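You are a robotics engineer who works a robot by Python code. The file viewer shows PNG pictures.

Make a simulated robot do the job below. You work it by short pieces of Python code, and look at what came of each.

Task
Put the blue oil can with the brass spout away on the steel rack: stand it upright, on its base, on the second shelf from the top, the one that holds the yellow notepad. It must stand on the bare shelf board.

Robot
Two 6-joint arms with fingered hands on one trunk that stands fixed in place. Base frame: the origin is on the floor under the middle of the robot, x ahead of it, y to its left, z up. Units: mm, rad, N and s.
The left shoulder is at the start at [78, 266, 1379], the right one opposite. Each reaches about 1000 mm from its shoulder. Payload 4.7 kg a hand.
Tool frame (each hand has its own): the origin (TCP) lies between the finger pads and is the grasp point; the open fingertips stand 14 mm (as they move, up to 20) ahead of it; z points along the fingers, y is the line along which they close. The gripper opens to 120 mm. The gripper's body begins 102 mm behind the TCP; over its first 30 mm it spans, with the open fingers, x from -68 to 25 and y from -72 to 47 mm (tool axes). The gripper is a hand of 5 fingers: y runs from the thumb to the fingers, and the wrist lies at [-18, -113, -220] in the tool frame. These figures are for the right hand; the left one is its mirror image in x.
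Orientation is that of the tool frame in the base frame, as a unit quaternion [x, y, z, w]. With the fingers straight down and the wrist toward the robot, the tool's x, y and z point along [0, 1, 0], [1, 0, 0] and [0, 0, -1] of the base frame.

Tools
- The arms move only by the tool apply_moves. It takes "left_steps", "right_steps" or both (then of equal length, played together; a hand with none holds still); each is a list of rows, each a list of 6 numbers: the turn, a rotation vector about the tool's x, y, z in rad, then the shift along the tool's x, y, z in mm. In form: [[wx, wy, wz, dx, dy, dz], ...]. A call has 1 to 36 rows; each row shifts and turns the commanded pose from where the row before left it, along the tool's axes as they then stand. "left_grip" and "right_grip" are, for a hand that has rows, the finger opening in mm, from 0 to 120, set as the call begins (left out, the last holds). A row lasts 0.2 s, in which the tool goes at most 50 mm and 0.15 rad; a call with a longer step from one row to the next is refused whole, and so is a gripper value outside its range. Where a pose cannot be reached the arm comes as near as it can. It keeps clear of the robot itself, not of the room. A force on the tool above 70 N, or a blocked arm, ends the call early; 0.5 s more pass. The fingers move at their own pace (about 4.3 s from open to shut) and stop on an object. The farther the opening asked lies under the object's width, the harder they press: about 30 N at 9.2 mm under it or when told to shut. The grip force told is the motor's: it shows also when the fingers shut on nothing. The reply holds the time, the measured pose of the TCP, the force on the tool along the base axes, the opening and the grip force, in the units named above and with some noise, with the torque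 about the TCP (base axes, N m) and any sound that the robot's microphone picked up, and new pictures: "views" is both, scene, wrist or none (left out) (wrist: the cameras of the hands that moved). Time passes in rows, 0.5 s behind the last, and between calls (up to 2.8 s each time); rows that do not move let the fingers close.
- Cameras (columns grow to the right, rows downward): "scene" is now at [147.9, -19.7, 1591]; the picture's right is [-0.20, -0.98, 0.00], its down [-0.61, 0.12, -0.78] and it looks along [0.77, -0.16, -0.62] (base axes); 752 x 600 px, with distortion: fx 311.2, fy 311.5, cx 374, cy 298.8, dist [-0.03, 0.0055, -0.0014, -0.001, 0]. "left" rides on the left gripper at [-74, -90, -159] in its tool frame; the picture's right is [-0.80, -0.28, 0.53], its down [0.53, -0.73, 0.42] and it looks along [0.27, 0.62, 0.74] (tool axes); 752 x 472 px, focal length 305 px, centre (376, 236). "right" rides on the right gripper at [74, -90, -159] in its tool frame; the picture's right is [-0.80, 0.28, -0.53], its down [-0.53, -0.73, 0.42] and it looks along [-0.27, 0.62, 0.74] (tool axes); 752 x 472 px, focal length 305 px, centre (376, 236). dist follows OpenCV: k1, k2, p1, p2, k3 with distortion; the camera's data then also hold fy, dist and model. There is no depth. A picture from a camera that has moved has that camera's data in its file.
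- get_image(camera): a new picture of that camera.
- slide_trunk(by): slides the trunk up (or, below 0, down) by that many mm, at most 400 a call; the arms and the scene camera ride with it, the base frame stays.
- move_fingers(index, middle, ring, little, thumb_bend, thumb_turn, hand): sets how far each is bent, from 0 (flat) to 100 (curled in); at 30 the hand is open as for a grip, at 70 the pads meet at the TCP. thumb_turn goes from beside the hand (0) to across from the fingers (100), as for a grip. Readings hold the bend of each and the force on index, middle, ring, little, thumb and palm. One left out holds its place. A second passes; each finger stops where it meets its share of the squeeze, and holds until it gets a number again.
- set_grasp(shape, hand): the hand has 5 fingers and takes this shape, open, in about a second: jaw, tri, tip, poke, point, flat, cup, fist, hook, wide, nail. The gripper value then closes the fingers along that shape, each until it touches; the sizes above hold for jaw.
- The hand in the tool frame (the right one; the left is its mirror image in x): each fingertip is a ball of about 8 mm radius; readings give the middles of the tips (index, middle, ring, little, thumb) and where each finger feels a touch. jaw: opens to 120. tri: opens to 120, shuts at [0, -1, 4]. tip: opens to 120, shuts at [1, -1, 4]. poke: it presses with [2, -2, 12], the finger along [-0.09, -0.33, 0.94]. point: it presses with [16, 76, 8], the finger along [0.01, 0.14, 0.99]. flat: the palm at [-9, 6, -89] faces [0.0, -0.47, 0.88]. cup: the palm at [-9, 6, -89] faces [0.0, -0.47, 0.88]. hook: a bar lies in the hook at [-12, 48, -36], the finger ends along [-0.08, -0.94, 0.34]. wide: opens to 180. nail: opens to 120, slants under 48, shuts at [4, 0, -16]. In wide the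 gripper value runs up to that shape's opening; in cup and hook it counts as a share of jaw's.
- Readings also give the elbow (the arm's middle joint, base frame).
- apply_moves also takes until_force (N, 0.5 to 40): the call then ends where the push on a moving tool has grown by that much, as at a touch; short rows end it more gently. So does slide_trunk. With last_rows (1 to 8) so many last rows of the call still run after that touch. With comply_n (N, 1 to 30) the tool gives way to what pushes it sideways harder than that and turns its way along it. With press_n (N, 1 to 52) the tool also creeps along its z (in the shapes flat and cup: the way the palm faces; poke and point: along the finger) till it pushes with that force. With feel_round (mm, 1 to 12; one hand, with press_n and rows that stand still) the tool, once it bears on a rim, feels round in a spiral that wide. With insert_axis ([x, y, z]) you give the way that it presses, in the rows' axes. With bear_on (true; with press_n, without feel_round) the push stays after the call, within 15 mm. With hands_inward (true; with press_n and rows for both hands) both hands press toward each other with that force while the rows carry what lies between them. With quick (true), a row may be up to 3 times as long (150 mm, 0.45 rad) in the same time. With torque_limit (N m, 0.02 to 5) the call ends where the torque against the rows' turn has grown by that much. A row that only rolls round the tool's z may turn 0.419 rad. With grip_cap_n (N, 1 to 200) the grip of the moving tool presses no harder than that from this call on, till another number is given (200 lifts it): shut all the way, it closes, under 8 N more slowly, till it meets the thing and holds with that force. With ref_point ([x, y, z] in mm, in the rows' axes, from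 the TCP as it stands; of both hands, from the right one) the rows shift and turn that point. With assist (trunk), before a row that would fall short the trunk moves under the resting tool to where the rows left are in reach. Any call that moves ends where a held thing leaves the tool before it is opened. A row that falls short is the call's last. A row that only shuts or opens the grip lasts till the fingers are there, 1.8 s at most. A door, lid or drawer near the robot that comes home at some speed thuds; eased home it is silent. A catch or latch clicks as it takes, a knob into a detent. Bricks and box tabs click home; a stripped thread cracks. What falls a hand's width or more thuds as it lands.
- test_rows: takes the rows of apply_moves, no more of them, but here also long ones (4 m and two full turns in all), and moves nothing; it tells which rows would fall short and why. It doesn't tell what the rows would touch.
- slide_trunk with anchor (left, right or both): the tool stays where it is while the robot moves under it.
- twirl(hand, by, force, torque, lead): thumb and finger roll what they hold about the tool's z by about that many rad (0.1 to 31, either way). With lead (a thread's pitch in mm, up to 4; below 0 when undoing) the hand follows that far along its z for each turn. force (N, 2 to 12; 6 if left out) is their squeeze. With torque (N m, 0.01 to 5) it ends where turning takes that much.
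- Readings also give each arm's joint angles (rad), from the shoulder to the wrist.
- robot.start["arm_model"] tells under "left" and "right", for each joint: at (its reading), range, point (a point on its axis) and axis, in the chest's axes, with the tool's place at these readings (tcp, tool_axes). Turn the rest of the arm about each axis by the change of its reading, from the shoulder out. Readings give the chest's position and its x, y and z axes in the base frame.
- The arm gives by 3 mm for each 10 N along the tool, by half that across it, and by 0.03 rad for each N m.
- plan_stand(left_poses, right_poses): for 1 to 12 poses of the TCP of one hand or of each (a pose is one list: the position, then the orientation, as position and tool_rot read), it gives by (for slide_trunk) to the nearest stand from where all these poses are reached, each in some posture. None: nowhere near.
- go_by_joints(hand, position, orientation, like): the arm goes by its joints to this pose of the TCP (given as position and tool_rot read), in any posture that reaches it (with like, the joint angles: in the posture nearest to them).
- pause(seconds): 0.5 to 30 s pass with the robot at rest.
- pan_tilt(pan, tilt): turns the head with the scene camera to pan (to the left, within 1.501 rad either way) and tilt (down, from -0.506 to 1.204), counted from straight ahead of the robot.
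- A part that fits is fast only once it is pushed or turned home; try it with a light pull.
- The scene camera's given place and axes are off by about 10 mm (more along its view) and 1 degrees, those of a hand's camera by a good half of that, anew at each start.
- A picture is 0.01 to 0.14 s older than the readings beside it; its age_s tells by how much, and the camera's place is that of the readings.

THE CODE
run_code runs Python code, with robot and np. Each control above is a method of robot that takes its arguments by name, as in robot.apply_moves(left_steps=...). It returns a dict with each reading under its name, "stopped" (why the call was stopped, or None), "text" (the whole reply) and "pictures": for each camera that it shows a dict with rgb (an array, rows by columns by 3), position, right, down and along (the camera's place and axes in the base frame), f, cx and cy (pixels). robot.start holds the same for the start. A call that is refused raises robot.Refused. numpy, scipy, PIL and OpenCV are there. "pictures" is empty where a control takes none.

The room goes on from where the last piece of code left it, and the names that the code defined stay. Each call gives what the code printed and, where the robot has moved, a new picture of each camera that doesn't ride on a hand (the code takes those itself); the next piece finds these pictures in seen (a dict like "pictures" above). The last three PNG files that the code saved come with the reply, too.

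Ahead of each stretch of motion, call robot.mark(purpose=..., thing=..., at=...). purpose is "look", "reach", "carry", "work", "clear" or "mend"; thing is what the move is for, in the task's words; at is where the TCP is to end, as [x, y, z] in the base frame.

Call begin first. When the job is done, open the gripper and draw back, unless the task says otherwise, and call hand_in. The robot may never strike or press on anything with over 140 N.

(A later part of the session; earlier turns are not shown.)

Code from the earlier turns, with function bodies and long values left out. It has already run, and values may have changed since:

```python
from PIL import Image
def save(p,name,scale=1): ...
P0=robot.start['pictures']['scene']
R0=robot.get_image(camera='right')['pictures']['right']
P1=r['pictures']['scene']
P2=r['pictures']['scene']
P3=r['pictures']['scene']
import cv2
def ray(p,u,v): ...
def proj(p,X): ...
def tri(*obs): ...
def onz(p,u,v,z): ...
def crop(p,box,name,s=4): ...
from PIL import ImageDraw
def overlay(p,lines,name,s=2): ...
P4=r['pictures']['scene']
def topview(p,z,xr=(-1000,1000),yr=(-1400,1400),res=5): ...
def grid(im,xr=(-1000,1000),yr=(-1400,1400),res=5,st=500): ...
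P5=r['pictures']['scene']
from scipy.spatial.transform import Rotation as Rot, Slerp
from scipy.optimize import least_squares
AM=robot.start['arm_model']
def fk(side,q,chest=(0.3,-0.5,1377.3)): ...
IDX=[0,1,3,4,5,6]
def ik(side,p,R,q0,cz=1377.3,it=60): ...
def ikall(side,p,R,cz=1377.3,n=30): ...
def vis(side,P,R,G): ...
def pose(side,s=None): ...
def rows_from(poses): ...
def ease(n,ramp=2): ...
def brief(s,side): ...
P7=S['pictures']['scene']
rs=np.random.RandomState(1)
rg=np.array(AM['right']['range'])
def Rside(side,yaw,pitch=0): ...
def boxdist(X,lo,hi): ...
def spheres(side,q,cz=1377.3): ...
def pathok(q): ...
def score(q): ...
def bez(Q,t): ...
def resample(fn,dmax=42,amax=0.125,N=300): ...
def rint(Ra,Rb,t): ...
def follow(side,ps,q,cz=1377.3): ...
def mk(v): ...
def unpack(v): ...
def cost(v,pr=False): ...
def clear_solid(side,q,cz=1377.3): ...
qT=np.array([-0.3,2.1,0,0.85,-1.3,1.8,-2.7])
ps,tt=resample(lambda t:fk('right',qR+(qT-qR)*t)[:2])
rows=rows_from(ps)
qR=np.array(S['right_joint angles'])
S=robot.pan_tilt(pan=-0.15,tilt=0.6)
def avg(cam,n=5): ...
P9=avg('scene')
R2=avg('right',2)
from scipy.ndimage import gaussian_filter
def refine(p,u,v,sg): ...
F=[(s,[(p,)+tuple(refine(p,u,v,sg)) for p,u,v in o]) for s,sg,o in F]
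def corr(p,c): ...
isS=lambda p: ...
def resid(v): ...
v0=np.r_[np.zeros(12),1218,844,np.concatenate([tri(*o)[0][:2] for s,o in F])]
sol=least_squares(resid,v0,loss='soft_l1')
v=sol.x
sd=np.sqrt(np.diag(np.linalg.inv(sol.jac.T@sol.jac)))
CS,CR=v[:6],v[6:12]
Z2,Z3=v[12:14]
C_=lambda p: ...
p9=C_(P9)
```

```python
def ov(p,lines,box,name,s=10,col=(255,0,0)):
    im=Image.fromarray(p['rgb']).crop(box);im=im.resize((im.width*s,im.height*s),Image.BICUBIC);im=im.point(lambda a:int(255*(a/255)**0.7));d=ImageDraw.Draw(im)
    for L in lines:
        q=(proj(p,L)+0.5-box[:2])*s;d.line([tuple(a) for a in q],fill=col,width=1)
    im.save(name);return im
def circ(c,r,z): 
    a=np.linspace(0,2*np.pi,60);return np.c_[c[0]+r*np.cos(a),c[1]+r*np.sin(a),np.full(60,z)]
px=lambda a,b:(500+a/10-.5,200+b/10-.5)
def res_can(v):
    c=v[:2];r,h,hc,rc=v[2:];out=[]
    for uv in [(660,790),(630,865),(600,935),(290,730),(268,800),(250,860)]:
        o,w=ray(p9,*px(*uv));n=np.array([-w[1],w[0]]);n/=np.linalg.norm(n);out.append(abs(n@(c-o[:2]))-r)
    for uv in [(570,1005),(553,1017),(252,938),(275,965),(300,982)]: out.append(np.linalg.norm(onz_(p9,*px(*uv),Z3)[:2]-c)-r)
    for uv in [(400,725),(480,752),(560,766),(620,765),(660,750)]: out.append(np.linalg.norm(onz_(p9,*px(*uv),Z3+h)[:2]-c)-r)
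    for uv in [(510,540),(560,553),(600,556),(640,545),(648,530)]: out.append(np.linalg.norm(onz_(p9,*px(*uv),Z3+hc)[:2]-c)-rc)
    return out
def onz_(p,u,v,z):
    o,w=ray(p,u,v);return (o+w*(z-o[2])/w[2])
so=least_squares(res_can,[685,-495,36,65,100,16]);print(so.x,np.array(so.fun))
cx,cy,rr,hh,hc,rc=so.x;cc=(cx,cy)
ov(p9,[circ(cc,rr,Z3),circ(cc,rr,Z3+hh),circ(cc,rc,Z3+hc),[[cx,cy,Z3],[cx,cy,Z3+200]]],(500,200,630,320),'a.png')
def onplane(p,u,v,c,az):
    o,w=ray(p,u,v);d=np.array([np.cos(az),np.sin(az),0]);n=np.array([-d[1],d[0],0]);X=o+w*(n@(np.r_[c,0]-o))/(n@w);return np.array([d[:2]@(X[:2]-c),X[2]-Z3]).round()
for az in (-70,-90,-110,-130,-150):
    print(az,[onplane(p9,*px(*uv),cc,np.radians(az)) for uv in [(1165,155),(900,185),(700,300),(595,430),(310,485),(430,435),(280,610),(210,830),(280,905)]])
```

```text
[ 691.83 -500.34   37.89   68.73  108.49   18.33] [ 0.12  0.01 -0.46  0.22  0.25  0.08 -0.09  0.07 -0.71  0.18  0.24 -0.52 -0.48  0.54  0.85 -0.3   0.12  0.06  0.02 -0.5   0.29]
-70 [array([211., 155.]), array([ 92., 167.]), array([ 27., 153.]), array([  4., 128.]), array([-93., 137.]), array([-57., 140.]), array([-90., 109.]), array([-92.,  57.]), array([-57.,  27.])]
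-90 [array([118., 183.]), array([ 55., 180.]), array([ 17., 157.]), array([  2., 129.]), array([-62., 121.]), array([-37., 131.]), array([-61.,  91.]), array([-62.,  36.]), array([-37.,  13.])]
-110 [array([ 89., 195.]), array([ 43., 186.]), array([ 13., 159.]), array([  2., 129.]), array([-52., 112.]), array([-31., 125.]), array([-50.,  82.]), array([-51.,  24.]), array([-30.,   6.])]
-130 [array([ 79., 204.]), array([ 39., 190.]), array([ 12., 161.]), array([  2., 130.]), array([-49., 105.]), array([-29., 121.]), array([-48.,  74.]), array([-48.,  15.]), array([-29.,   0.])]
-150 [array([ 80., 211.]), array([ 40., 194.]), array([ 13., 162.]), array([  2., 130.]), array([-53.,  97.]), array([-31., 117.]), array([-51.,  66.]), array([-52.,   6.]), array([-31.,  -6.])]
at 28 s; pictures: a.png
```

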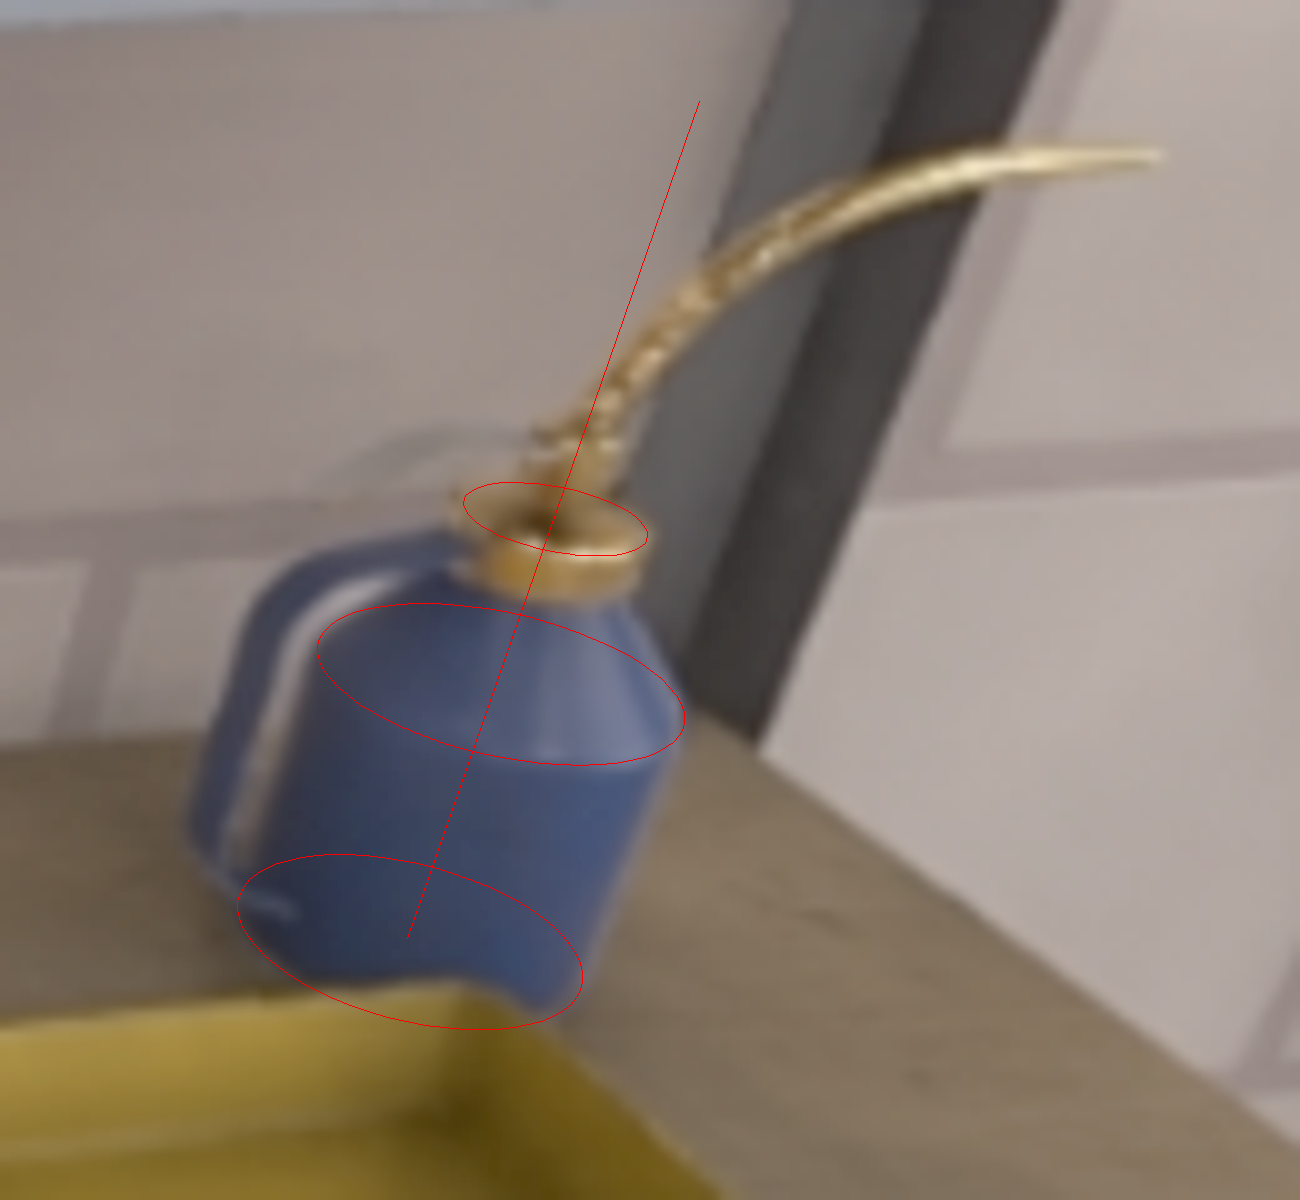

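```python
CAN=np.array([692,-500.3,Z3]);Z1=Z2+372
print('beam low',[ (lambda o,w:(o+w*(350-o[0])/w[0]).round(1))(*ray(p9,*uv)) for uv in [(376,209),(376,142),(700,193),(700,138),(376,484),(376,469)]])
BOX={'s3':((349,-655,Z3-45),(795,348,Z3)),'s2':((349,-655,Z2-45),(795,348,Z2)),'s1':((349,-655,Z1-45),(795,348,Z1)),'s4':((349,-655,Z3-417),(795,348,Z3-372)),
 'postFR':((347,-659,0),(388,-614,1603)),'postBR':((755,-659,0),(800,-614,1603)),'postFL':((347,305,0),(388,350,1603)),
 'wall':((798,-2000,0),(900,2000,3000)),'wallR':((-2000,-1400,0),(900,-1130,3000)),
 'trayY':((491,-469,Z3),(634,-282,Z3+31)),'trayR':((491,-215,Z3),(634,-25,Z3+31)),'pad':((420,-272,Z2),(740,-28,Z2+12))}
BLO=np.array([b[0] for b in BOX.values()]);BHI=np.array([b[1] for b in BOX.values()]);BN=list(BOX)
HP=np.array([[7,68,4,9],[-33,69,0,9],[-51,67,-22,9],[0,-69,2,10],[7,74,-30,12],[-51,70,-45,11],[10,55,-75,15],[-52,45,-85,15],[0,-50,-60,20],[5,0,-110,22],[-45,0,-115,23],[-18,-45,-140,40],[-18,-80,-176,42],[74,-95,-165,26],[-18,-113,-220,48]],float)
def cdist(C):
    D=np.maximum(BLO[None]-C[:,None,:3],C[:,None,:3]-BHI[None])
    return np.linalg.norm(np.maximum(D,0),axis=2)+np.minimum(D.max(2),0)-C[:,3:4]
def cl_info(C):
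    D=cdist(C);i,j=np.unravel_index(D.argmin(),D.shape);return f'{D.min():.0f}({i},{BN[j]})'
d2r=np.pi/180
for cz in (1027,1150):
 for pitch in (25,35):
  for yaw in (35,45,55):
   for nm,p in (('G',CAN+[0,0,53]),('P',np.array([520,-450,Z2+53]))):
    for q in ikall('right',p,Rside('right',yaw*d2r,pitch*d2r),cz,n=16):
        P,R,pts,_=fk('right',q,(0,0,cz));C=spheres('right',q,cz)
        print(cz,pitch,yaw,nm,q,'elb',pts[3].round(),'wr',pts[5].round(),cl_info(C[:14]),cl_info(C[14:]))
```

```text
beam low [array([ 350. ,  -48.5, 1180.7]), array([ 350. ,  -48.4, 1220.3]), array([ 350. , -306.2, 1181.4]), array([ 350. , -279. , 1220.3]), array([350. , -49.6, 813.4]), array([350. , -49.5, 852.5])]
1027 25 35 G [ 0.25  1.13  0.    2.01  0.57 -0.94  1.99] elb [ 176. -647.  860.] wr [ 457. -526.  978.] 7(2,s3) -13(4,postFR)
1027 25 35 G [ 0.25  1.13  0.    2.01 -2.58  0.94 -1.15] elb [ 176. -647.  860.] wr [ 457. -526.  978.] 7(2,s3) -13(4,postFR)
1027 25 45 G [ 0.23  1.19  0.    1.91 -2.29  0.74 -1.41] elb [ 166. -658.  882.] wr [ 465. -566.  978.] 7(2,s3) -42(4,postFR)
1027 25 45 G [ 0.23  1.19  0.    1.91  0.85 -0.74  1.74] elb [ 166. -658.  882.] wr [ 465. -566.  978.] 7(2,s3) -42(4,postFR)
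1027 25 55 G [ 0.24  1.2   0.    1.78 -1.89  0.65 -1.83] elb [ 169. -661.  890.] wr [ 480. -604.  978.] 7(2,s3) -62(4,postFR)
1027 25 55 G [ 0.24  1.2   0.    1.78  1.25 -0.65  1.31] elb [ 169. -661.  890.] wr [ 480. -604.  978.] 7(2,s3) -62(4,postFR)
1027 35 35 G [ 0.34  1.12  0.    2.01 -2.48  1.16 -1.31] elb [ 204. -643.  871.] wr [ 470. -516. 1013.] 15(2,s3) -13(3,postFR)
1027 35 35 G [ 0.34  1.12  0.    2.01  0.66 -1.16  1.83] elb [ 204. -643.  871.] wr [ 470. -516. 1013.] 15(2,s3) -13(3,postFR)
1027 35 35 P [ 0.63  2.19  0.    2.03 -1.48  1.02 -1.14] elb [  29. -615. 1273.] wr [ 298. -466. 1384.] 15(2,s2) 105(5,postFR)
1027 35 35 P [ 1.1   1.65  0.    2.06 -1.73  1.68 -1.16] elb [ 185. -665. 1150.] wr [ 298. -466. 1384.] 15(2,s2) 63(4,postFR)
1027 35 35 P [ 1.1   1.65  0.    2.06  1.41 -1.68  1.98] elb [ 186. -665. 1150.] wr [ 298. -466. 1384.] 15(2,s2) 63(4,postFR)
1027 35 35 P [ 0.63  2.19  0.    2.03  1.66 -1.02  2.  ] elb [  29. -615. 1273.] wr [ 299. -466. 1384.] 15(2,s2) 105(5,postFR)
1027 35 45 G [ 0.31  1.19  0.    1.91 -2.25  0.96 -1.52] elb [ 190. -656.  891.] wr [ 477. -554. 1013.] 13(3,trayY) -34(4,postFR)
1027 35 45 G [ 0.31  1.19  0.    1.91  0.89 -0.96  1.62] elb [ 190. -656.  891.] wr [ 477. -554. 1013.] 13(3,trayY) -34(4,postFR)
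1027 35 55 G [ 0.32  1.21  0.    1.79 -1.97  0.86 -1.84] elb [ 189. -659.  901.] wr [ 489. -591. 1013.] 11(3,trayY) -58(4,postFR)
1027 35 55 G [ 0.32  1.21  0.    1.79  1.18 -0.86  1.31] elb [ 189. -659.  901.] wr [ 489. -591. 1013.] 11(3,trayY) -57(4,postFR)
1150 25 35 G [ 0.13  0.9   0.    1.91 -2.73  0.78 -1.29] elb [ 149. -598.  891.] wr [ 457. -526.  978.] 7(2,s3) 8(4,postFR)
1150 25 35 G [ 0.13  0.9   0.    1.91  0.41 -0.78  1.85] elb [ 149. -598.  891.] wr [ 457. -526.  978.] 7(2,s3) 8(4,postFR)
1150 25 45 G [ 0.13  0.96  0.    1.8  -2.38  0.62 -1.6 ] elb [ 148. -614.  912.] wr [ 465. -566.  978.] 7(2,s3) -23(4,postFR)
1150 25 45 G [ 0.13  0.96  0.    1.8   0.76 -0.62  1.54] elb [ 148. -614.  912.] wr [ 465. -566.  978.] 7(2,s3) -23(4,postFR)
1150 25 55 G [ 0.16  0.99  0.    1.68 -1.9   0.57 -2.08] elb [ 157. -621.  927.] wr [ 480. -604.  978.] 7(2,s3) -51(4,postFR)
1150 25 55 G [ 0.16  0.99  0.    1.68  1.24 -0.57  1.06] elb [ 157. -621.  926.] wr [ 480. -604.  978.] 7(2,s3) -50(4,postFR)
1150 35 35 G [ 0.2   0.91  0.    1.93  0.48 -1.    1.73] elb [ 174. -601.  903.] wr [ 470. -516. 1013.] 15(2,s3) 11(4,postFR)
1150 35 35 G [ 0.2   0.91  0.    1.93 -2.66  1.   -1.42] elb [ 174. -601.  903.] wr [ 470. -516. 1013.] 15(2,s3) 11(4,postFR)
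1150 35 45 G [ 0.19  0.98  0.    1.84 -2.4   0.84 -1.65] elb [ 167. -617.  924.] wr [ 477. -554. 1013.] 13(3,trayY) -19(4,postFR)
1150 35 45 G [ 0.19  0.98  0.    1.84  0.74 -0.84  1.49] elb [ 167. -617.  924.] wr [ 477. -554. 1013.] 13(3,trayY) -19(4,postFR)
1150 35 55 G [ 0.21  1.01  0.    1.72 -2.06  0.75 -2.  ] elb [ 172. -625.  939.] wr [ 489. -591. 1013.] 11(3,trayY) -44(4,postFR)
1150 35 55 G [ 0.21  1.01  0.    1.72  1.08 -0.75  1.14] elb [ 172. -625.  939.] wr [ 489. -591. 1013.] 11(3,trayY) -44(4,postFR)
at 28 s; pictures: none, as the robot has not moved
```

```python
for pitch in (25,35,45):
  for yaw in (20,30,35,40,45):
    s=''
    for cz in (1027,1150,1220,1290,1360,1440):
        q,e=ik('right',CAN+[0,0,53],Rside('right',yaw*d2r,pitch*d2r),[0.2,0.9,0,1.9,-2.5,1,-1.4],cz)
        q2,e2=ik('right',CAN+[0,0,53],Rside('right',yaw*d2r,pitch*d2r),[0.2,0.9,0,1.9,0.5,-1,1.7],cz)
        C=spheres('right',q2,cz);s+=f' | {cz}:{cl_info(C[14:])} q4={q2[4]:.2f} q5={q2[5]:.2f}{"" if e2<1 else "X"}{"+" if e<1 else ""}'
    print(pitch,yaw,s)
```

```text
25 20  | 1027:-9(3,s3) q4=0.27 q5=-1.31 | 1150:25(4,s3) q4=0.07 q5=-1.08 | 1220:40(4,s3) q4=-0.03 q5=-0.92 | 1290:56(0,trayY) q4=-0.12 q5=-0.74 | 1360:56(0,trayY) q4=-0.23 q5=-0.56 | 1440:56(0,trayY) q4=-0.48 q5=-0.34
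25 30  | 1027:3(4,postFR) q4=0.46 q5=-1.06+ | 1150:24(4,postFR) q4=0.28 q5=-0.88+ | 1220:39(4,postFR) q4=0.22 q5=-0.74 | 1290:53(4,postFR) q4=0.17 q5=-0.58 | 1360:62(5,postFR) q4=0.14 q5=-0.40 | 1440:63(0,trayY) q4=0.13 q5=-0.18
25 35  | 1027:-13(4,postFR) q4=0.57 q5=-0.94+ | 1150:8(4,postFR) q4=0.41 q5=-0.78+ | 1220:22(4,postFR) q4=0.37 q5=-0.65+ | 1290:36(4,postFR) q4=0.36 q5=-0.51+ | 1360:43(5,postFR) q4=0.42 q5=-0.35+ | 1440:49(5,postFR) q4=0.82 q5=-0.15+
25 40  | 1027:-28(4,postFR) q4=0.69 q5=-0.83+ | 1150:-8(4,postFR) q4=0.57 q5=-0.69+ | 1220:5(4,postFR) q4=0.56 q5=-0.58+ | 1290:18(5,postFR) q4=0.61 q5=-0.45+ | 1360:25(5,postFR) q4=0.78 q5=-0.32+ | 1440:31(5,postFR) q4=1.45 q5=-0.20+
25 45  | 1027:-42(4,postFR) q4=0.85 q5=-0.74+ | 1150:-23(4,postFR) q4=0.76 q5=-0.62+ | 1220:-10(4,postFR) q4=0.79 q5=-0.53+ | 1290:2(5,postFR) q4=0.90 q5=-0.43+ | 1360:8(5,postFR) q4=1.16 q5=-0.33+ | 1440:15(5,postFR) q4=1.78 q5=-0.30
35 20  | 1027:-1(3,s3) q4=0.37 q5=-1.51+ | 1150:29(3,s3) q4=0.16 q5=-1.29 | 1220:53(3,s3) q4=0.07 q5=-1.13 | 1290:81(3,s3) q4=-0.02 q5=-0.96 | 1360:86(0,trayY) q4=-0.10 q5=-0.78 | 1440:86(0,trayY) q4=-0.23 q5=-0.56
35 30  | 1027:-9(3,postFR) q4=0.56 q5=-1.27+ | 1150:24(3,postFR) q4=0.37 q5=-1.09+ | 1220:40(4,postFR) q4=0.28 q5=-0.96+ | 1290:53(4,postFR) q4=0.22 q5=-0.81 | 1360:66(4,postFR) q4=0.17 q5=-0.64 | 1440:75(5,postFR) q4=0.13 q5=-0.42
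35 35  | 1027:-13(3,postFR) q4=0.66 q5=-1.16+ | 1150:11(4,postFR) q4=0.48 q5=-1.00+ | 1220:23(4,postFR) q4=0.41 q5=-0.88+ | 1290:37(4,postFR) q4=0.36 q5=-0.74+ | 1360:49(4,postFR) q4=0.34 q5=-0.58+ | 1440:57(5,postFR) q4=0.40 q5=-0.38+
35 40  | 1027:-21(4,postFR) q4=0.77 q5=-1.05+ | 1150:-5(4,postFR) q4=0.60 q5=-0.91+ | 1220:8(4,postFR) q4=0.55 q5=-0.80+ | 1290:21(4,postFR) q4=0.52 q5=-0.68+ | 1360:33(4,postFR) q4=0.55 q5=-0.53+ | 1440:41(5,postFR) q4=0.71 q5=-0.36+
35 45  | 1027:-34(4,postFR) q4=0.89 q5=-0.96+ | 1150:-19(4,postFR) q4=0.74 q5=-0.84+ | 1220:-7(4,postFR) q4=0.71 q5=-0.74+ | 1290:6(4,postFR) q4=0.71 q5=-0.63+ | 1360:18(4,postFR) q4=0.78 q5=-0.51+ | 1440:26(5,postFR) q4=1.03 q5=-0.37+
45 20  | 1027:-19(2,s3) q4=0.42 q5=-1.70+ | 1150:30(2,s3) q4=0.22 q5=-1.49 | 1220:61(3,s3) q4=0.12 q5=-1.34 | 1290:82(6,s2) q4=0.03 q5=-1.17 | 1360:82(6,s2) q4=-0.05 q5=-0.99 | 1440:71(4,s2) q4=-0.14 q5=-0.78
45 30  | 1027:-8(3,postFR) q4=0.60 q5=-1.49+ | 1150:18(3,postFR) q4=0.41 q5=-1.31+ | 1220:39(3,postFR) q4=0.31 q5=-1.18+ | 1290:60(4,postFR) q4=0.23 q5=-1.03 | 1360:72(4,postFR) q4=0.17 q5=-0.87 | 1440:67(4,s2) q4=0.12 q5=-0.66
45 35  | 1027:-21(3,postFR) q4=0.69 q5=-1.39+ | 1150:7(3,postFR) q4=0.51 q5=-1.22+ | 1220:27(3,postFR) q4=0.42 q5=-1.10+ | 1290:44(4,postFR) q4=0.35 q5=-0.96+ | 1360:57(4,postFR) q4=0.30 q5=-0.81+ | 1440:64(4,s2) q4=0.27 q5=-0.61
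45 40  | 1027:-30(3,postFR) q4=0.79 q5=-1.29+ | 1150:-3(3,postFR) q4=0.61 q5=-1.14+ | 1220:17(3,postFR) q4=0.53 q5=-1.03+ | 1290:29(4,postFR) q4=0.47 q5=-0.90+ | 1360:42(4,postFR) q4=0.44 q5=-0.76+ | 1440:55(4,postFR) q4=0.45 q5=-0.57+
45 45  | 1027:-35(3,postFR) q4=0.89 q5=-1.21+ | 1150:-10(3,postFR) q4=0.72 q5=-1.07+ | 1220:3(4,postFR) q4=0.65 q5=-0.97+ | 1290:15(4,postFR) q4=0.60 q5=-0.85+ | 1360:27(4,postFR) q4=0.59 q5=-0.72+ | 1440:40(4,postFR) q4=0.65 q5=-0.54+
at 28 s; pictures: none, as the robot has not moved
```

```python
BOX['s2']=((349,-655,Z2-40),(795,348,Z2));BOX['s1']=((349,-655,Z1-40),(795,348,Z1))
BLO=np.array([b[0] for b in BOX.values()]);BHI=np.array([b[1] for b in BOX.values()])
PITCH=35*d2r;YG=35*d2r;HG=52;AZ=-90*d2r
def can_sph(base,az):
    d=np.array([np.cos(az),np.sin(az),0]);out=[]
    for r_,z_,s_ in [(0,38,38),(0,70,38),(0,110,20),(17,157,6),(55,180,6),(85,185,6),(120,185,6),(-56,40,10),(-56,90,10),(-58,122,8)]: out.append(np.r_[base+d*r_+[0,0,z_],s_])
    for a in np.arange(8)*np.pi/4: out.append(np.r_[base+[33*np.cos(a),33*np.sin(a),5],5])
    return np.array(out)
def show_way(W,cz,q):
    for w in W:
        P=np.array(w[:3],float);R=Rside('right',w[3]*d2r,PITCH);q,e=ik('right',P,R,q,cz,it=150)
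        C=spheres('right',q,cz);pts=fk('right',q,(0,0,cz))[2]
        print(w,q,round(e),'elb',pts[3].round(),'wr',pts[5].round(),cl_info(C[:14]),cl_info(C[14:]),'can',cl_info(can_sph(P-[0,0,HG],AZ+w[3]*d2r-YG)))
W=[(692,-500,900,35),(680,-490,957,35),(560,-455,957,42),(450,-440,957,50),(350,-430,957,58),(265,-435,980,65),(245,-445,1080,70),(245,-455,1180,70),(245,-460,1270,70),(290,-460,1305,70),(370,-455,1305,70),(450,-440,1305,70),(500,-435,1300,70),(500,-435,1272,70)]
for cz in (1300,1377,1450):
    print(cz);show_way(W,cz,np.array([0.2,0.7,0,1.6,-2.8,0.6,-1.4]))
```

```text
1300
(692, -500, 900, 35) [ 0.11  0.67  0.    1.69 -2.79  0.71 -1.6 ] 0 elb [ 145. -531.  972.] wr [ 470. -516. 1012.] 14(2,s3) 39(4,postFR) can -0(0,s3)
(680, -490, 957, 35) [ 0.1   0.75  0.    1.85 -2.78  0.85 -1.5 ] 0 elb [ 143. -556.  993.] wr [ 458. -506. 1069.] 41(13,s2) 36(4,postFR) can 33(13,trayY)
(560, -455, 957, 42) [-0.18  0.87  0.    2.13 -2.77  0.77 -1.4 ] 0 elb [  32. -594. 1027.] wr [ 342. -498. 1069.] 41(13,s2) 63(6,s2) can 26(0,trayY)
(450, -440, 957, 50) [-0.5   1.06  0.    2.27 -2.86  0.5  -1.23] 0 elb [ -61. -633. 1116.] wr [ 240. -513. 1069.] 48(13,s2) 98(0,postFR) can 27(10,trayY)
(350, -430, 957, 58) [-0.82  1.24  0.    2.33 -2.86  0.23 -0.6 ] 200 elb [-109. -652. 1222.] wr [ 154. -530. 1071.] 30(2,s3) 162(0,postFR) can 57(0,s3)
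(265, -435, 980, 65) [-1.15  1.56  0.    2.32 -1.7  -0.51 -2.47] 39 elb [ -58. -676. 1354.] wr [ 104. -559. 1094.] 77(7,postFR) 201(0,postFR) can 65(6,s2)
(245, -445, 1080, 70) [-1.15  2.1   0.    2.46 -1.68 -1.19 -2.48] 214 elb [ 151. -657. 1446.] wr [ 196. -509. 1157.] -31(4,s2) 106(0,s2) can 29(6,s2)
(245, -455, 1180, 70) [-1.15  2.14  0.    2.5  -1.66 -1.19 -2.35] 227 elb [ 164. -651. 1451.] wr [ 196. -495. 1164.] -32(4,s2) 105(0,s2) can 63(6,postFR)
(245, -460, 1270, 70) [-1.15  2.17  0.    2.51 -1.63 -1.19 -2.25] 257 elb [ 175. -647. 1454.] wr [ 200. -493. 1166.] -34(6,s2) 101(0,s2) can 59(6,postFR)
(290, -460, 1305, 70) [-1.15  2.21  0.    2.5  -1.59 -1.19 -2.19] 259 elb [ 189. -640. 1459.] wr [ 206. -490. 1168.] -25(6,s2) 92(11,postFR) can 41(10,s2)
(370, -455, 1305, 70) [ 0.26  1.73  0.    2.48 -1.56  0.65 -1.7 ] 235 elb [ 121. -685. 1380.] wr [ 329. -433. 1397.] 2(1,s2) 76(4,postFR) can 33(0,s2)
(450, -440, 1305, 70) [ 0.26  1.71  0.    2.31 -1.61  0.65 -1.65] 144 elb [ 123. -686. 1370.] wr [ 369. -473. 1408.] 28(2,s2) 41(4,postFR) can 33(0,s2)
(500, -435, 1300, 70) [ 0.25  1.68  0.    2.19 -1.63  0.65 -1.66] 87 elb [ 125. -688. 1359.] wr [ 393. -505. 1407.] 35(2,s2) 18(4,postFR) can 28(0,s2)
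(500, -435, 1272, 70) [ 0.2   1.63  0.    2.18 -1.63  0.65 -1.72] 80 elb [ 125. -690. 1335.] wr [ 397. -513. 1379.] 2(2,s2) 13(4,postFR) can 0(0,s2)
1377
(692, -500, 900, 35) [ 0.1   0.57  0.    1.51 -2.79  0.54 -1.71] 0 elb [ 143. -497. 1024.] wr [ 470. -516. 1012.] 14(2,s3) 52(5,postFR) can -0(0,s3)
(680, -490, 957, 35) [ 0.07  0.64  0.    1.7  -2.82  0.69 -1.6 ] 0 elb [ 132. -519. 1037.] wr [ 458. -506. 1069.] 41(13,s2) 51(4,postFR) can 33(13,trayY)
(560, -455, 957, 42) [-0.2   0.71  0.    1.98 -2.76  0.63 -1.61] 0 elb [  18. -543. 1054.] wr [ 342. -498. 1069.] 41(13,s2) 63(6,s2) can 26(0,trayY)
(450, -440, 957, 50) [-0.47  0.82  0.    2.11 -2.65  0.43 -1.67] 0 elb [ -79. -572. 1113.] wr [ 240. -513. 1069.] 48(13,s2) 98(0,postFR) can 27(10,trayY)
(350, -430, 957, 58) [-0.71  0.93  0.    2.16 -2.35  0.18 -2.  ] 0 elb [-148. -588. 1187.] wr [ 152. -531. 1069.] 62(7,postFR) 163(0,postFR) can 57(0,s3)
(265, -435, 980, 65) [-0.96  1.11  0.    2.17 -2.86 -0.13 -1.44] 14 elb [-173. -617. 1291.] wr [  81. -559. 1092.] 89(5,postFR) 222(0,postFR) can 65(6,s2)
(245, -445, 1080, 70) [-1.06  1.7   0.    2.35 -1.82 -0.72 -2.41] 245 elb [   3. -684. 1453.] wr [ 157. -550. 1197.] -26(4,s2) 143(0,s2) can 29(6,s2)
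(245, -455, 1180, 70) [-0.96  1.75  0.    2.48 -1.73 -0.72 -2.36] 227 elb [  26. -685. 1458.] wr [ 179. -511. 1227.] -34(7,s2) 122(0,s2) can 63(6,postFR)
(245, -460, 1270, 70) [-0.94  1.79  0.    2.51 -1.69 -0.72 -2.26] 236 elb [  41. -684. 1468.] wr [ 185. -500. 1238.] -32(7,s2) 116(0,s2) can 59(6,postFR)
(290, -460, 1305, 70) [-0.94  1.86  0.    2.51 -1.65 -0.72 -2.18] 233 elb [  66. -680. 1485.] wr [ 197. -498. 1246.] -33(7,s2) 105(0,s2) can 41(10,s2)
(370, -455, 1305, 70) [-0.91  2.19  0.    2.43 -1.55 -0.72 -2.02] 204 elb [ 176. -635. 1560.] wr [ 267. -497. 1277.] -37(10,s2) 51(0,s2) can 33(0,s2)
(450, -440, 1305, 70) [-0.31  1.89  0.    2.12 -0.5   0.11 -2.88] 134 elb [  95. -675. 1504.] wr [ 376. -567. 1373.] -0(2,s2) -14(5,postFR) can 33(0,s2)
(500, -435, 1300, 70) [-0.26  1.9   0.    2.09 -0.79  0.13 -2.59] 57 elb [  97. -673. 1509.] wr [ 385. -569. 1391.] 18(2,s2) -20(5,postFR) can 28(0,s2)
(500, -435, 1272, 70) [-0.35  1.9   0.    2.12 -0.32  0.04 -3.  ] 56 elb [  95. -674. 1506.] wr [ 371. -568. 1364.] -10(2,s2) -11(5,postFR) can 0(0,s2)
1450
(692, -500, 900, 35) [ 0.12  0.5   0.    1.29 -2.73  0.35 -1.87] 0 elb [ 154. -469. 1082.] wr [ 470. -516. 1012.] 14(2,s3) 58(5,postFR) can -0(0,s3)
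(680, -490, 957, 35) [ 0.07  0.55  0.    1.52 -2.83  0.51 -1.71] 0 elb [ 132. -487. 1089.] wr [ 458. -506. 1069.] 41(13,s2) 52(4,s2) can 33(13,trayY)
(560, -455, 957, 42) [-0.2   0.58  0.    1.8  -2.71  0.48 -1.81] 0 elb [  16. -501. 1096.] wr [ 342. -498. 1069.] 41(13,s2) 63(6,s2) can 26(0,trayY)
(450, -440, 957, 50) [-0.44  0.66  0.    1.92 -2.4   0.34 -2.09] 0 elb [ -80. -522. 1138.] wr [ 240. -513. 1069.] 48(13,s2) 98(0,postFR) can 27(10,trayY)
(350, -430, 957, 58) [-0.64  0.74  0.    1.97 -1.69  0.24 -2.83] 0 elb [-151. -535. 1193.] wr [ 152. -531. 1069.] 62(7,postFR) 163(0,postFR) can 57(0,s3)
(265, -435, 980, 65) [-0.82  0.88  0.    1.95 -0.71  0.29 -3.  ] 238 elb [-188. -566. 1270.] wr [  84. -571. 1086.] 76(6,postFR) 218(0,postFR) can 65(6,s2)
(245, -445, 1080, 70) [-0.99  1.19  0.    2.01  0.13  0.36 -3.  ] 444 elb [-157. -633. 1392.] wr [  70. -616. 1157.] 77(4,postFR) 228(0,postFR) can 29(6,s2)
(245, -455, 1180, 70) [-1.15  1.9   0.    2.06  1.02  0.79 -3.  ] 598 elb [  73. -678. 1566.] wr [ 193. -641. 1263.] 8(8,s2) 105(0,postFR) can 63(6,postFR)
(245, -460, 1270, 70) [-1.15  2.03  0.    2.08  1.25  0.98 -3.  ] 618 elb [ 124. -666. 1586.] wr [ 228. -627. 1278.] -29(0,s2) 71(0,postFR) can 59(6,postFR)
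(290, -460, 1305, 70) [-0.89  1.6   0.    2.12  1.    0.43 -3.  ] 667 elb [ -17. -686. 1487.] wr [ 200. -616. 1251.] -5(9,s2) 99(0,postFR) can 41(10,s2)
(370, -455, 1305, 70) [-1.03  1.88  0.    2.13  1.32  0.62 -3.  ] 627 elb [  70. -679. 1563.] wr [ 222. -615. 1279.] -19(9,s2) 77(0,postFR) can 33(0,s2)
(450, -440, 1305, 70) [-0.85  1.89  0.    2.13  1.42  0.42 -3.  ] 634 elb [  78. -678. 1565.] wr [ 270. -606. 1309.] -27(9,s2) 29(0,postFR) can 33(0,s2)
(500, -435, 1300, 70) [-0.54  1.99  0.    2.19 -1.11 -0.19 -2.36] 50 elb [ 110. -663. 1604.] wr [ 345. -558. 1402.] 29(2,s2) 8(0,postFR) can 28(0,s2)
(500, -435, 1272, 70) [-0.61  1.97  0.    2.17 -1.48 -0.25 -2.03] 9 elb [ 106. -667. 1595.] wr [ 333. -570. 1379.] 10(2,s2) -2(0,postFR) can 0(0,s2)
at 28 s; pictures: none, as the robot has not moved
```

```python
m=AM['right'];PT=np.array(m['point']);AX=np.array(m['axis']);AX[IDX]/=np.linalg.norm(AX[IDX],axis=1)[:,None];AT=np.array(m['at'])
TA=np.array(m['tool_axes']).T;U,_,Vt=np.linalg.svd(TA);TA=U@Vt
def fkv(Q,cz):
    Q=np.atleast_2d(Q);n=len(Q);R=np.tile(np.eye(3),(n,1,1));t=np.zeros((n,3));t[:,0]=4;t[:,2]=cz;pts=np.zeros((n,7,3))
    for i in range(7):
        pts[:,i]=R@PT[i]+t
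        if i==2: continue
        Ri=Rot.from_rotvec(np.outer(Q[:,i]-AT[i],AX[i])).as_matrix()
        t=t+np.einsum('nij,nj->ni',R,PT[i]-Ri@PT[i]);R=R@Ri
    return R@np.array(m['tcp'])+t,R@TA,pts
Qs=rs.uniform(rg[:,0],rg[:,1],(1500000,7));_,_,pts=fkv(Qs,0);w=pts[:,5];el=pts[:,3]
tiles=[]
for x in (60,100,140,180,220,260,300,340):
    im=np.full((330,260,3),255,np.uint8);s=(abs(w[:,0]-x)<8)&(el[:,0]<270)
    u=((-w[s,1])/4).astype(int);v_=((660-w[s,2])/4).astype(int);ok=(u>=0)&(u<260)&(v_>=0)&(v_<330);im[v_[ok],u[ok]]=(60,60,200)
    for k in range(0,260,25): im[:,k]=(0,200,0) if k!=125 else (255,0,0)
    for k in range(15,330,25): im[k]=(0,200,0) if k!=165 else (255,0,0)
    cv2.putText(im,f'x={x}',(5,12),0,0.5,(0,0,0));tiles.append(im)
Image.fromarray(np.vstack([np.hstack(tiles[:4]),np.hstack(tiles[4:])])).resize((1560,990),Image.NEAREST).save('a.png')
```

```text
at 28 s; pictures: a.png
```

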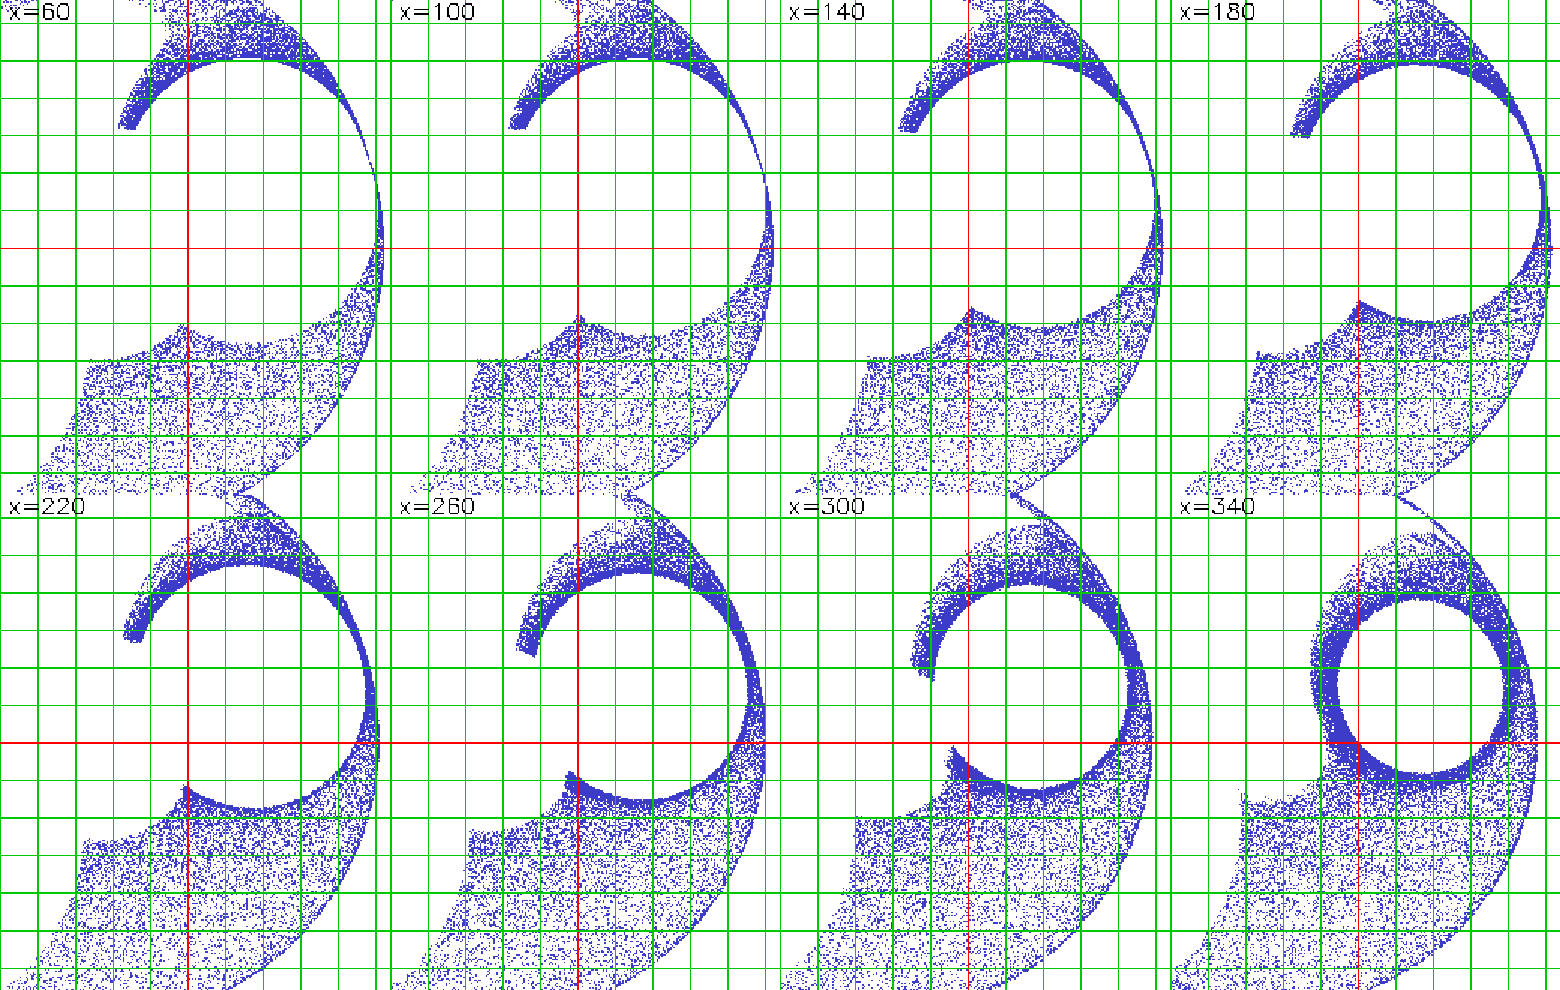

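```python
from scipy.sparse import lil_matrix
CZ=1458.
def sph_v(Q,cz):
    P,R,pts=fkv(Q,cz);H=P[:,None]+np.einsum('nij,kj->nki',R,HP[:,:3])
    t=np.linspace(0,1,8)[None,:,None];Fa=pts[:,3:4]*(1-t)+pts[:,5:6]*t
    t2=np.linspace(0,1,6)[None,:,None];Ua=pts[:,1:2]*(1-t2)+pts[:,3:4]*t2
    return P,R,H,Fa,Ua
RF=60-12*np.linspace(0,1,8);RU=np.array([90,80,65,55,55,62.])
def bd(X,r):
    D=np.maximum(BLO-X[...,None,:],X[...,None,:]-BHI)
    return np.linalg.norm(np.maximum(D,0),axis=-1)+np.minimum(D.max(-1),0)-r[:,None]
def carry_opt(pitch,yaw,hg,qg0,Qinit=None,N=26,wt=1.0,sgn=-1):
    Rg=Rside('right',yaw*d2r,pitch*d2r);Pg=CAN+[0,0,hg]
    qg,e=ik('right',Pg-[3.7,.5,0],Rg,qg0,CZ,it=200);assert e<1
    cs=can_sph(CAN,AZ);cl=(cs[:,:3]-Pg)@Rg;up=Rg[2].copy();bl=(CAN-Pg)@Rg
    k=np.arange(N+1)
    def geo(Q):
        P,R,H,Fa,Ua=sph_v(Q,CZ);Cn=P[:,None]+np.einsum('nij,kj->nki',R,cl)
        return P,R,H,Fa,Ua,Cn,P+R@bl,R@up
    mg=np.minimum(np.minimum(k,N-k)*14.,25)
    def res(x):
        Q=np.zeros((N+1,7));Q[0]=qg;Q[1:,IDX]=x.reshape(N,6)
        P,R,H,Fa,Ua,Cn,B,U=geo(Q)
        per=[np.maximum(mg[:,None]-bd(Cn,cs[:,3]).min(2),0),np.maximum(np.maximum(mg,5)[:,None]*1.1-bd(H,HP[:,3]).min(2),0),np.maximum(35-bd(Fa,RF).min(2),0),
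             np.maximum(25-(np.linalg.norm(np.concatenate([Cn,H],1)[:,:,None]-Ua[:,None],axis=-1)-RU).min(2)+np.r_[cs[:,3],HP[:,3]],0),
             U[:,:2]*np.where((k<2)|(k>N-3),1500,40*wt)[:,None],
             np.maximum(0.07-np.minimum(Q-rg[:,0],rg[:,1]-Q)[:,IDX],0)*500,np.maximum(0.3-sgn*Q[:,5:6],0)*60*abs(sgn)]
        dQ=np.diff(Q,axis=0,prepend=Q[:1])[:,IDX]*[25,25,25,10,15,10];dP=np.diff(P,axis=0,prepend=P[:1])*0.08
        aQ=np.diff(dQ,axis=0,append=dQ[-1:]*0)*1.5;aP=np.diff(dP,axis=0,append=dP[-1:]*0)*1.5
        end=np.zeros((N+1,8));end[N,:5]=[(B[N,2]-Z2)*3,max(450-B[N,0],0),max(B[N,1]+365,0),max(-500-B[N,1],0),0]
        end[N,5:7]=(B[N,:2]-B[N-1,:2])*1;end[1,5:7]=(B[1,:2]-B[0,:2])*1
        return np.hstack(per+[dQ,dP,aQ,aP,end]).ravel()
    if Qinit is None:
        W=np.array([(692,-500,900,yaw),(680,-490,957,yaw),(450,-440,957,yaw),(260,-420,960,yaw+10),(240,-380,1100,yaw+25),(300,-340,1240,yaw+35),(400,-380,1290,yaw+20),(500,-420,1290,yaw+5),(500,-420,1272,yaw+5)],float)
        W=np.array([np.interp(np.linspace(0,8,N+1),range(9),W[:,i]) for i in range(4)]).T;q=qg;Qinit=[]
        for w_ in W:
            q,_=ik('right',w_[:3],Rside('right',w_[3]*d2r,pitch*d2r),q,CZ,it=5);q[4:]=qg[4:];Qinit.append(q)
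        Qinit=np.array(Qinit)
    x0=Qinit[1:,IDX].ravel();mm=len(res(x0))//(N+1);Sp=lil_matrix((mm*(N+1),6*N))
    for i in range(N+1): Sp[i*mm:(i+1)*mm,max(0,6*(i-2)):min(6*N,6*(i+1))]=1
    so=least_squares(res,x0,jac_sparsity=Sp,max_nfev=250)
    Q=np.zeros((N+1,7));Q[0]=qg;Q[1:,IDX]=so.x.reshape(N,6)
    return Q,so.cost,geo,cs[:,3]
def report(Q,geo,cr,step=1):
    P,R,H,Fa,Ua,Cn,B,U=geo(Q)
    for i in range(0,len(Q),step):
        print(i,B[i].round(),'yaw',round(np.degrees(np.arctan2(R[i,1,2],R[i,0,2]))),'tilt',round(np.degrees(np.arccos(min(1,U[i,2]))),1),Q[i,IDX],cl_info(np.c_[Cn[i],cr]),cl_info(np.c_[H[i],HP[:,3]]),cl_info(np.c_[Fa[i],RF]))
import time;sols={}
for pitch,hg in ((25,56),(35,53)):
    t0=time.time();sols[pitch]=carry_opt(pitch,35,hg,[0.1,0.5,0,1.3,0.4,-0.4,1.3],sgn=0);print(pitch,sols[pitch][1],time.time()-t0);report(sols[pitch][0],*sols[pitch][2:])
```

```text
25 363.4014497972239 13.765808343887329
0 [ 692. -500.  848.] yaw 35 tilt 0.0 [ 0.11  0.48  1.18  1.06 -0.12  0.72] 0(10,s3) 10(2,s3) 50(6,postFR)
1 [ 692. -500.  867.] yaw 37 tilt 0.0 [ 0.1   0.51  1.24  1.   -0.17  0.8 ] 19(14,s3) 29(2,s3) 43(6,postFR)
2 [ 682. -498.  891.] yaw 38 tilt 0.8 [ 0.06  0.54  1.33  0.92 -0.2   0.91] 24(13,trayY) 50(14,postFR) 36(6,postFR)
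3 [ 655. -492.  904.] yaw 39 tilt 0.9 [-0.01  0.56  1.44  0.83 -0.22  1.02] 25(13,trayY) 37(14,postFR) 35(6,postFR)
4 [ 616. -486.  909.] yaw 40 tilt 0.7 [-0.1   0.58  1.56  0.74 -0.23  1.14] 30(13,trayY) 35(14,postFR) 35(7,postFR)
5 [ 572. -483.  912.] yaw 40 tilt 0.4 [-0.2   0.6   1.66  0.65 -0.22  1.25] 33(13,trayY) 37(14,postFR) 38(7,postFR)
6 [ 524. -480.  916.] yaw 40 tilt 0.3 [-0.31  0.62  1.75  0.56 -0.19  1.35] 37(13,trayY) 42(11,postFR) 55(7,postFR)
7 [ 476. -477.  922.] yaw 40 tilt 0.3 [-0.42  0.65  1.84  0.47 -0.15  1.46] 43(11,trayY) 34(10,postFR) 88(7,postFR)
8 [ 427. -472.  930.] yaw 41 tilt 0.3 [-0.54  0.68  1.91  0.38 -0.1   1.56] 50(6,postFR) 27(7,postFR) 128(7,postFR)
9 [ 379. -466.  941.] yaw 43 tilt 0.5 [-0.65  0.71  1.97  0.28 -0.02  1.67] 25(6,postFR) 33(7,postFR) 168(7,postFR)
10 [ 334. -457.  954.] yaw 46 tilt 0.3 [-0.76  0.76  2.02  0.18  0.06  1.78] 33(6,postFR) 53(5,postFR) 205(7,postFR)
11 [ 295. -443.  972.] yaw 52 tilt 0.7 [-0.86  0.83  2.06  0.09  0.16  1.88] 25(6,s2) 75(5,postFR) 232(7,postFR)
12 [ 267. -423.  997.] yaw 60 tilt 0.2 [-0.92  0.93  2.1  -0.02  0.26  1.97] 25(6,s2) 93(6,s2) 240(7,s2)
13 [ 248. -398. 1026.] yaw 72 tilt 0.4 [-0.96  1.05  2.14 -0.11  0.36  2.06] 25(6,s2) 75(6,s2) 228(7,s2)
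14 [ 236. -372. 1057.] yaw 84 tilt 0.3 [-0.95  1.19  2.18 -0.2   0.46  2.15] 26(6,s2) 51(4,s2) 199(7,s2)
15 [ 227. -347. 1090.] yaw 97 tilt 0.4 [-0.92  1.34  2.23 -0.27  0.54  2.23] 52(6,s2) 36(4,s2) 160(7,s2)
16 [ 219. -324. 1126.] yaw 110 tilt 0.5 [-0.86  1.47  2.29 -0.3   0.62  2.29] 86(6,s2) 39(5,s2) 123(7,s2)
17 [ 214. -306. 1162.] yaw 120 tilt 0.8 [-0.78  1.59  2.34 -0.3   0.68  2.34] 97(0,s2) 31(7,s2) 98(7,postFR)
18 [ 218. -291. 1197.] yaw 126 tilt 1.3 [-0.69  1.69  2.38 -0.25  0.72  2.37] 93(16,s2) 27(7,s2) 82(7,postFR)
19 [ 241. -282. 1224.] yaw 126 tilt 1.7 [-0.61  1.75  2.39 -0.17  0.71  2.38] 71(16,s2) 27(5,s2) 72(7,postFR)
20 [ 280. -282. 1237.] yaw 121 tilt 0.7 [-0.55  1.78  2.37 -0.09  0.64  2.42] 38(16,s2) 28(2,s2) 62(7,postFR)
21 [ 326. -289. 1245.] yaw 113 tilt 0.2 [-0.51  1.78  2.34 -0.    0.54  2.44] 25(16,s2) 35(2,s2) 51(6,postFR)
22 [ 374. -301. 1249.] yaw 104 tilt 0.1 [-0.47  1.77  2.32  0.08  0.42  2.46] 26(17,pad) 39(2,s2) 42(6,postFR)
23 [ 418. -319. 1250.] yaw 94 tilt 0.3 [-0.44  1.74  2.3   0.16  0.28  2.46] 25(11,pad) 37(14,postFR) 36(6,postFR)
24 [ 453. -340. 1245.] yaw 85 tilt 0.0 [-0.42  1.7   2.29  0.21  0.13  2.45] 25(14,s2) 35(14,postFR) 35(7,postFR)
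25 [ 474. -361. 1233.] yaw 77 tilt 0.0 [-0.41  1.64  2.28  0.25  0.01  2.42] 14(10,s2) 24(2,s2) 34(7,postFR)
26 [ 473. -364. 1220.] yaw 74 tilt 0.0 [-0.42  1.58  2.31  0.25 -0.07  2.38] 0(15,s2) 10(2,s2) 45(7,postFR)
35 374.70099166774753 4.019878625869751
0 [ 692. -500.  848.] yaw 35 tilt 0.0 [ 0.12  0.49  1.28  0.43 -0.33  1.25] 0(12,s3) 15(2,s3) 60(5,postFR)
1 [ 692. -501.  864.] yaw 35 tilt 0.0 [ 0.11  0.51  1.33  0.42 -0.37  1.28] 16(14,s3) 31(2,s3) 57(5,postFR)
2 [ 680. -509.  885.] yaw 35 tilt 0.6 [ 0.07  0.55  1.41  0.41 -0.4   1.32] 24(13,trayY) 47(3,trayY) 46(6,postFR)
3 [ 651. -511.  897.] yaw 36 tilt 0.6 [ 0.    0.59  1.51  0.41 -0.42  1.37] 25(13,trayY) 44(14,postFR) 37(6,postFR)
4 [ 613. -507.  904.] yaw 37 tilt 0.4 [-0.09  0.61  1.62  0.4  -0.43  1.41] 25(12,trayY) 35(14,postFR) 35(7,postFR)
5 [ 569. -500.  908.] yaw 38 tilt 0.3 [-0.19  0.64  1.72  0.38 -0.43  1.45] 29(12,trayY) 38(14,postFR) 38(7,postFR)
6 [ 522. -491.  913.] yaw 39 tilt 0.3 [-0.3   0.66  1.82  0.36 -0.4   1.49] 33(13,trayY) 33(13,s2) 53(7,postFR)
7 [ 475. -481.  919.] yaw 40 tilt 0.4 [-0.41  0.68  1.92  0.33 -0.37  1.54] 40(11,trayY) 27(13,s2) 84(7,postFR)
8 [ 428. -471.  928.] yaw 42 tilt 0.5 [-0.53  0.71  1.99  0.28 -0.32  1.59] 52(6,postFR) 27(7,postFR) 118(7,s2)
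9 [ 383. -466.  939.] yaw 44 tilt 0.5 [-0.64  0.76  2.06  0.22 -0.25  1.66] 26(6,postFR) 32(7,postFR) 151(7,s2)
10 [ 341. -459.  952.] yaw 47 tilt 0.4 [-0.75  0.81  2.1   0.15 -0.16  1.75] 31(6,postFR) 48(5,postFR) 184(7,s2)
11 [ 302. -449.  967.] yaw 52 tilt 0.5 [-0.85  0.88  2.14  0.07 -0.06  1.83] 25(6,s2) 66(5,postFR) 211(7,s2)
12 [ 271. -432.  987.] yaw 59 tilt 0.3 [-0.93  0.97  2.17 -0.02  0.05  1.92] 25(6,s2) 91(5,postFR) 227(7,s2)
13 [ 249. -411. 1009.] yaw 69 tilt 0.3 [-0.98  1.08  2.2  -0.13  0.16  2.  ] 28(6,s2) 81(6,s2) 227(7,s2)
14 [ 233. -387. 1033.] yaw 81 tilt 0.4 [-1.    1.21  2.22 -0.22  0.27  2.07] 25(6,s2) 68(6,s2) 211(7,s2)
15 [ 224. -364. 1059.] yaw 94 tilt 0.4 [-0.98  1.35  2.25 -0.31  0.38  2.14] 28(6,s2) 54(6,s2) 178(7,s2)
16 [ 217. -343. 1089.] yaw 107 tilt 0.5 [-0.92  1.48  2.29 -0.37  0.48  2.21] 52(6,s2) 46(4,s2) 140(7,s2)
17 [ 211. -325. 1122.] yaw 119 tilt 0.5 [-0.85  1.61  2.33 -0.4   0.56  2.26] 83(6,s2) 35(7,s2) 110(7,postFR)
18 [ 209. -310. 1156.] yaw 128 tilt 0.7 [-0.76  1.71  2.38 -0.39  0.64  2.3 ] 102(0,s2) 28(7,s2) 88(7,postFR)
19 [ 215. -298. 1190.] yaw 134 tilt 1.0 [-0.66  1.8   2.41 -0.34  0.68  2.33] 96(0,s2) 27(5,s2) 79(7,postFR)
20 [ 240. -288. 1218.] yaw 133 tilt 1.2 [-0.57  1.86  2.41 -0.25  0.68  2.35] 71(16,s2) 27(5,s2) 70(6,postFR)
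21 [ 284. -286. 1234.] yaw 127 tilt 0.5 [-0.51  1.89  2.38 -0.16  0.6   2.4 ] 32(16,s2) 29(2,s2) 58(6,postFR)
22 [ 337. -291. 1245.] yaw 117 tilt 0.2 [-0.46  1.9   2.35 -0.06  0.49  2.44] 25(15,s2) 32(1,pad) 47(6,postFR)
23 [ 390. -305. 1250.] yaw 105 tilt 0.4 [-0.44  1.89  2.32  0.02  0.34  2.48] 25(10,pad) 45(2,s2) 39(6,postFR)
24 [ 438. -331. 1245.] yaw 92 tilt 0.0 [-0.43  1.86  2.31  0.09  0.15  2.51] 25(14,s2) 40(2,s2) 35(6,postFR)
25 [ 469. -359. 1233.] yaw 81 tilt 0.0 [-0.43  1.81  2.3   0.13 -0.    2.52] 14(11,s2) 29(2,s2) 34(6,postFR)
26 [ 467. -363. 1220.] yaw 77 tilt 0.0 [-0.45  1.76  2.34  0.14 -0.1   2.49] 0(14,s2) 15(2,s2) 46(6,postFR)
at 28 s; pictures: none, as the robot has not moved
```

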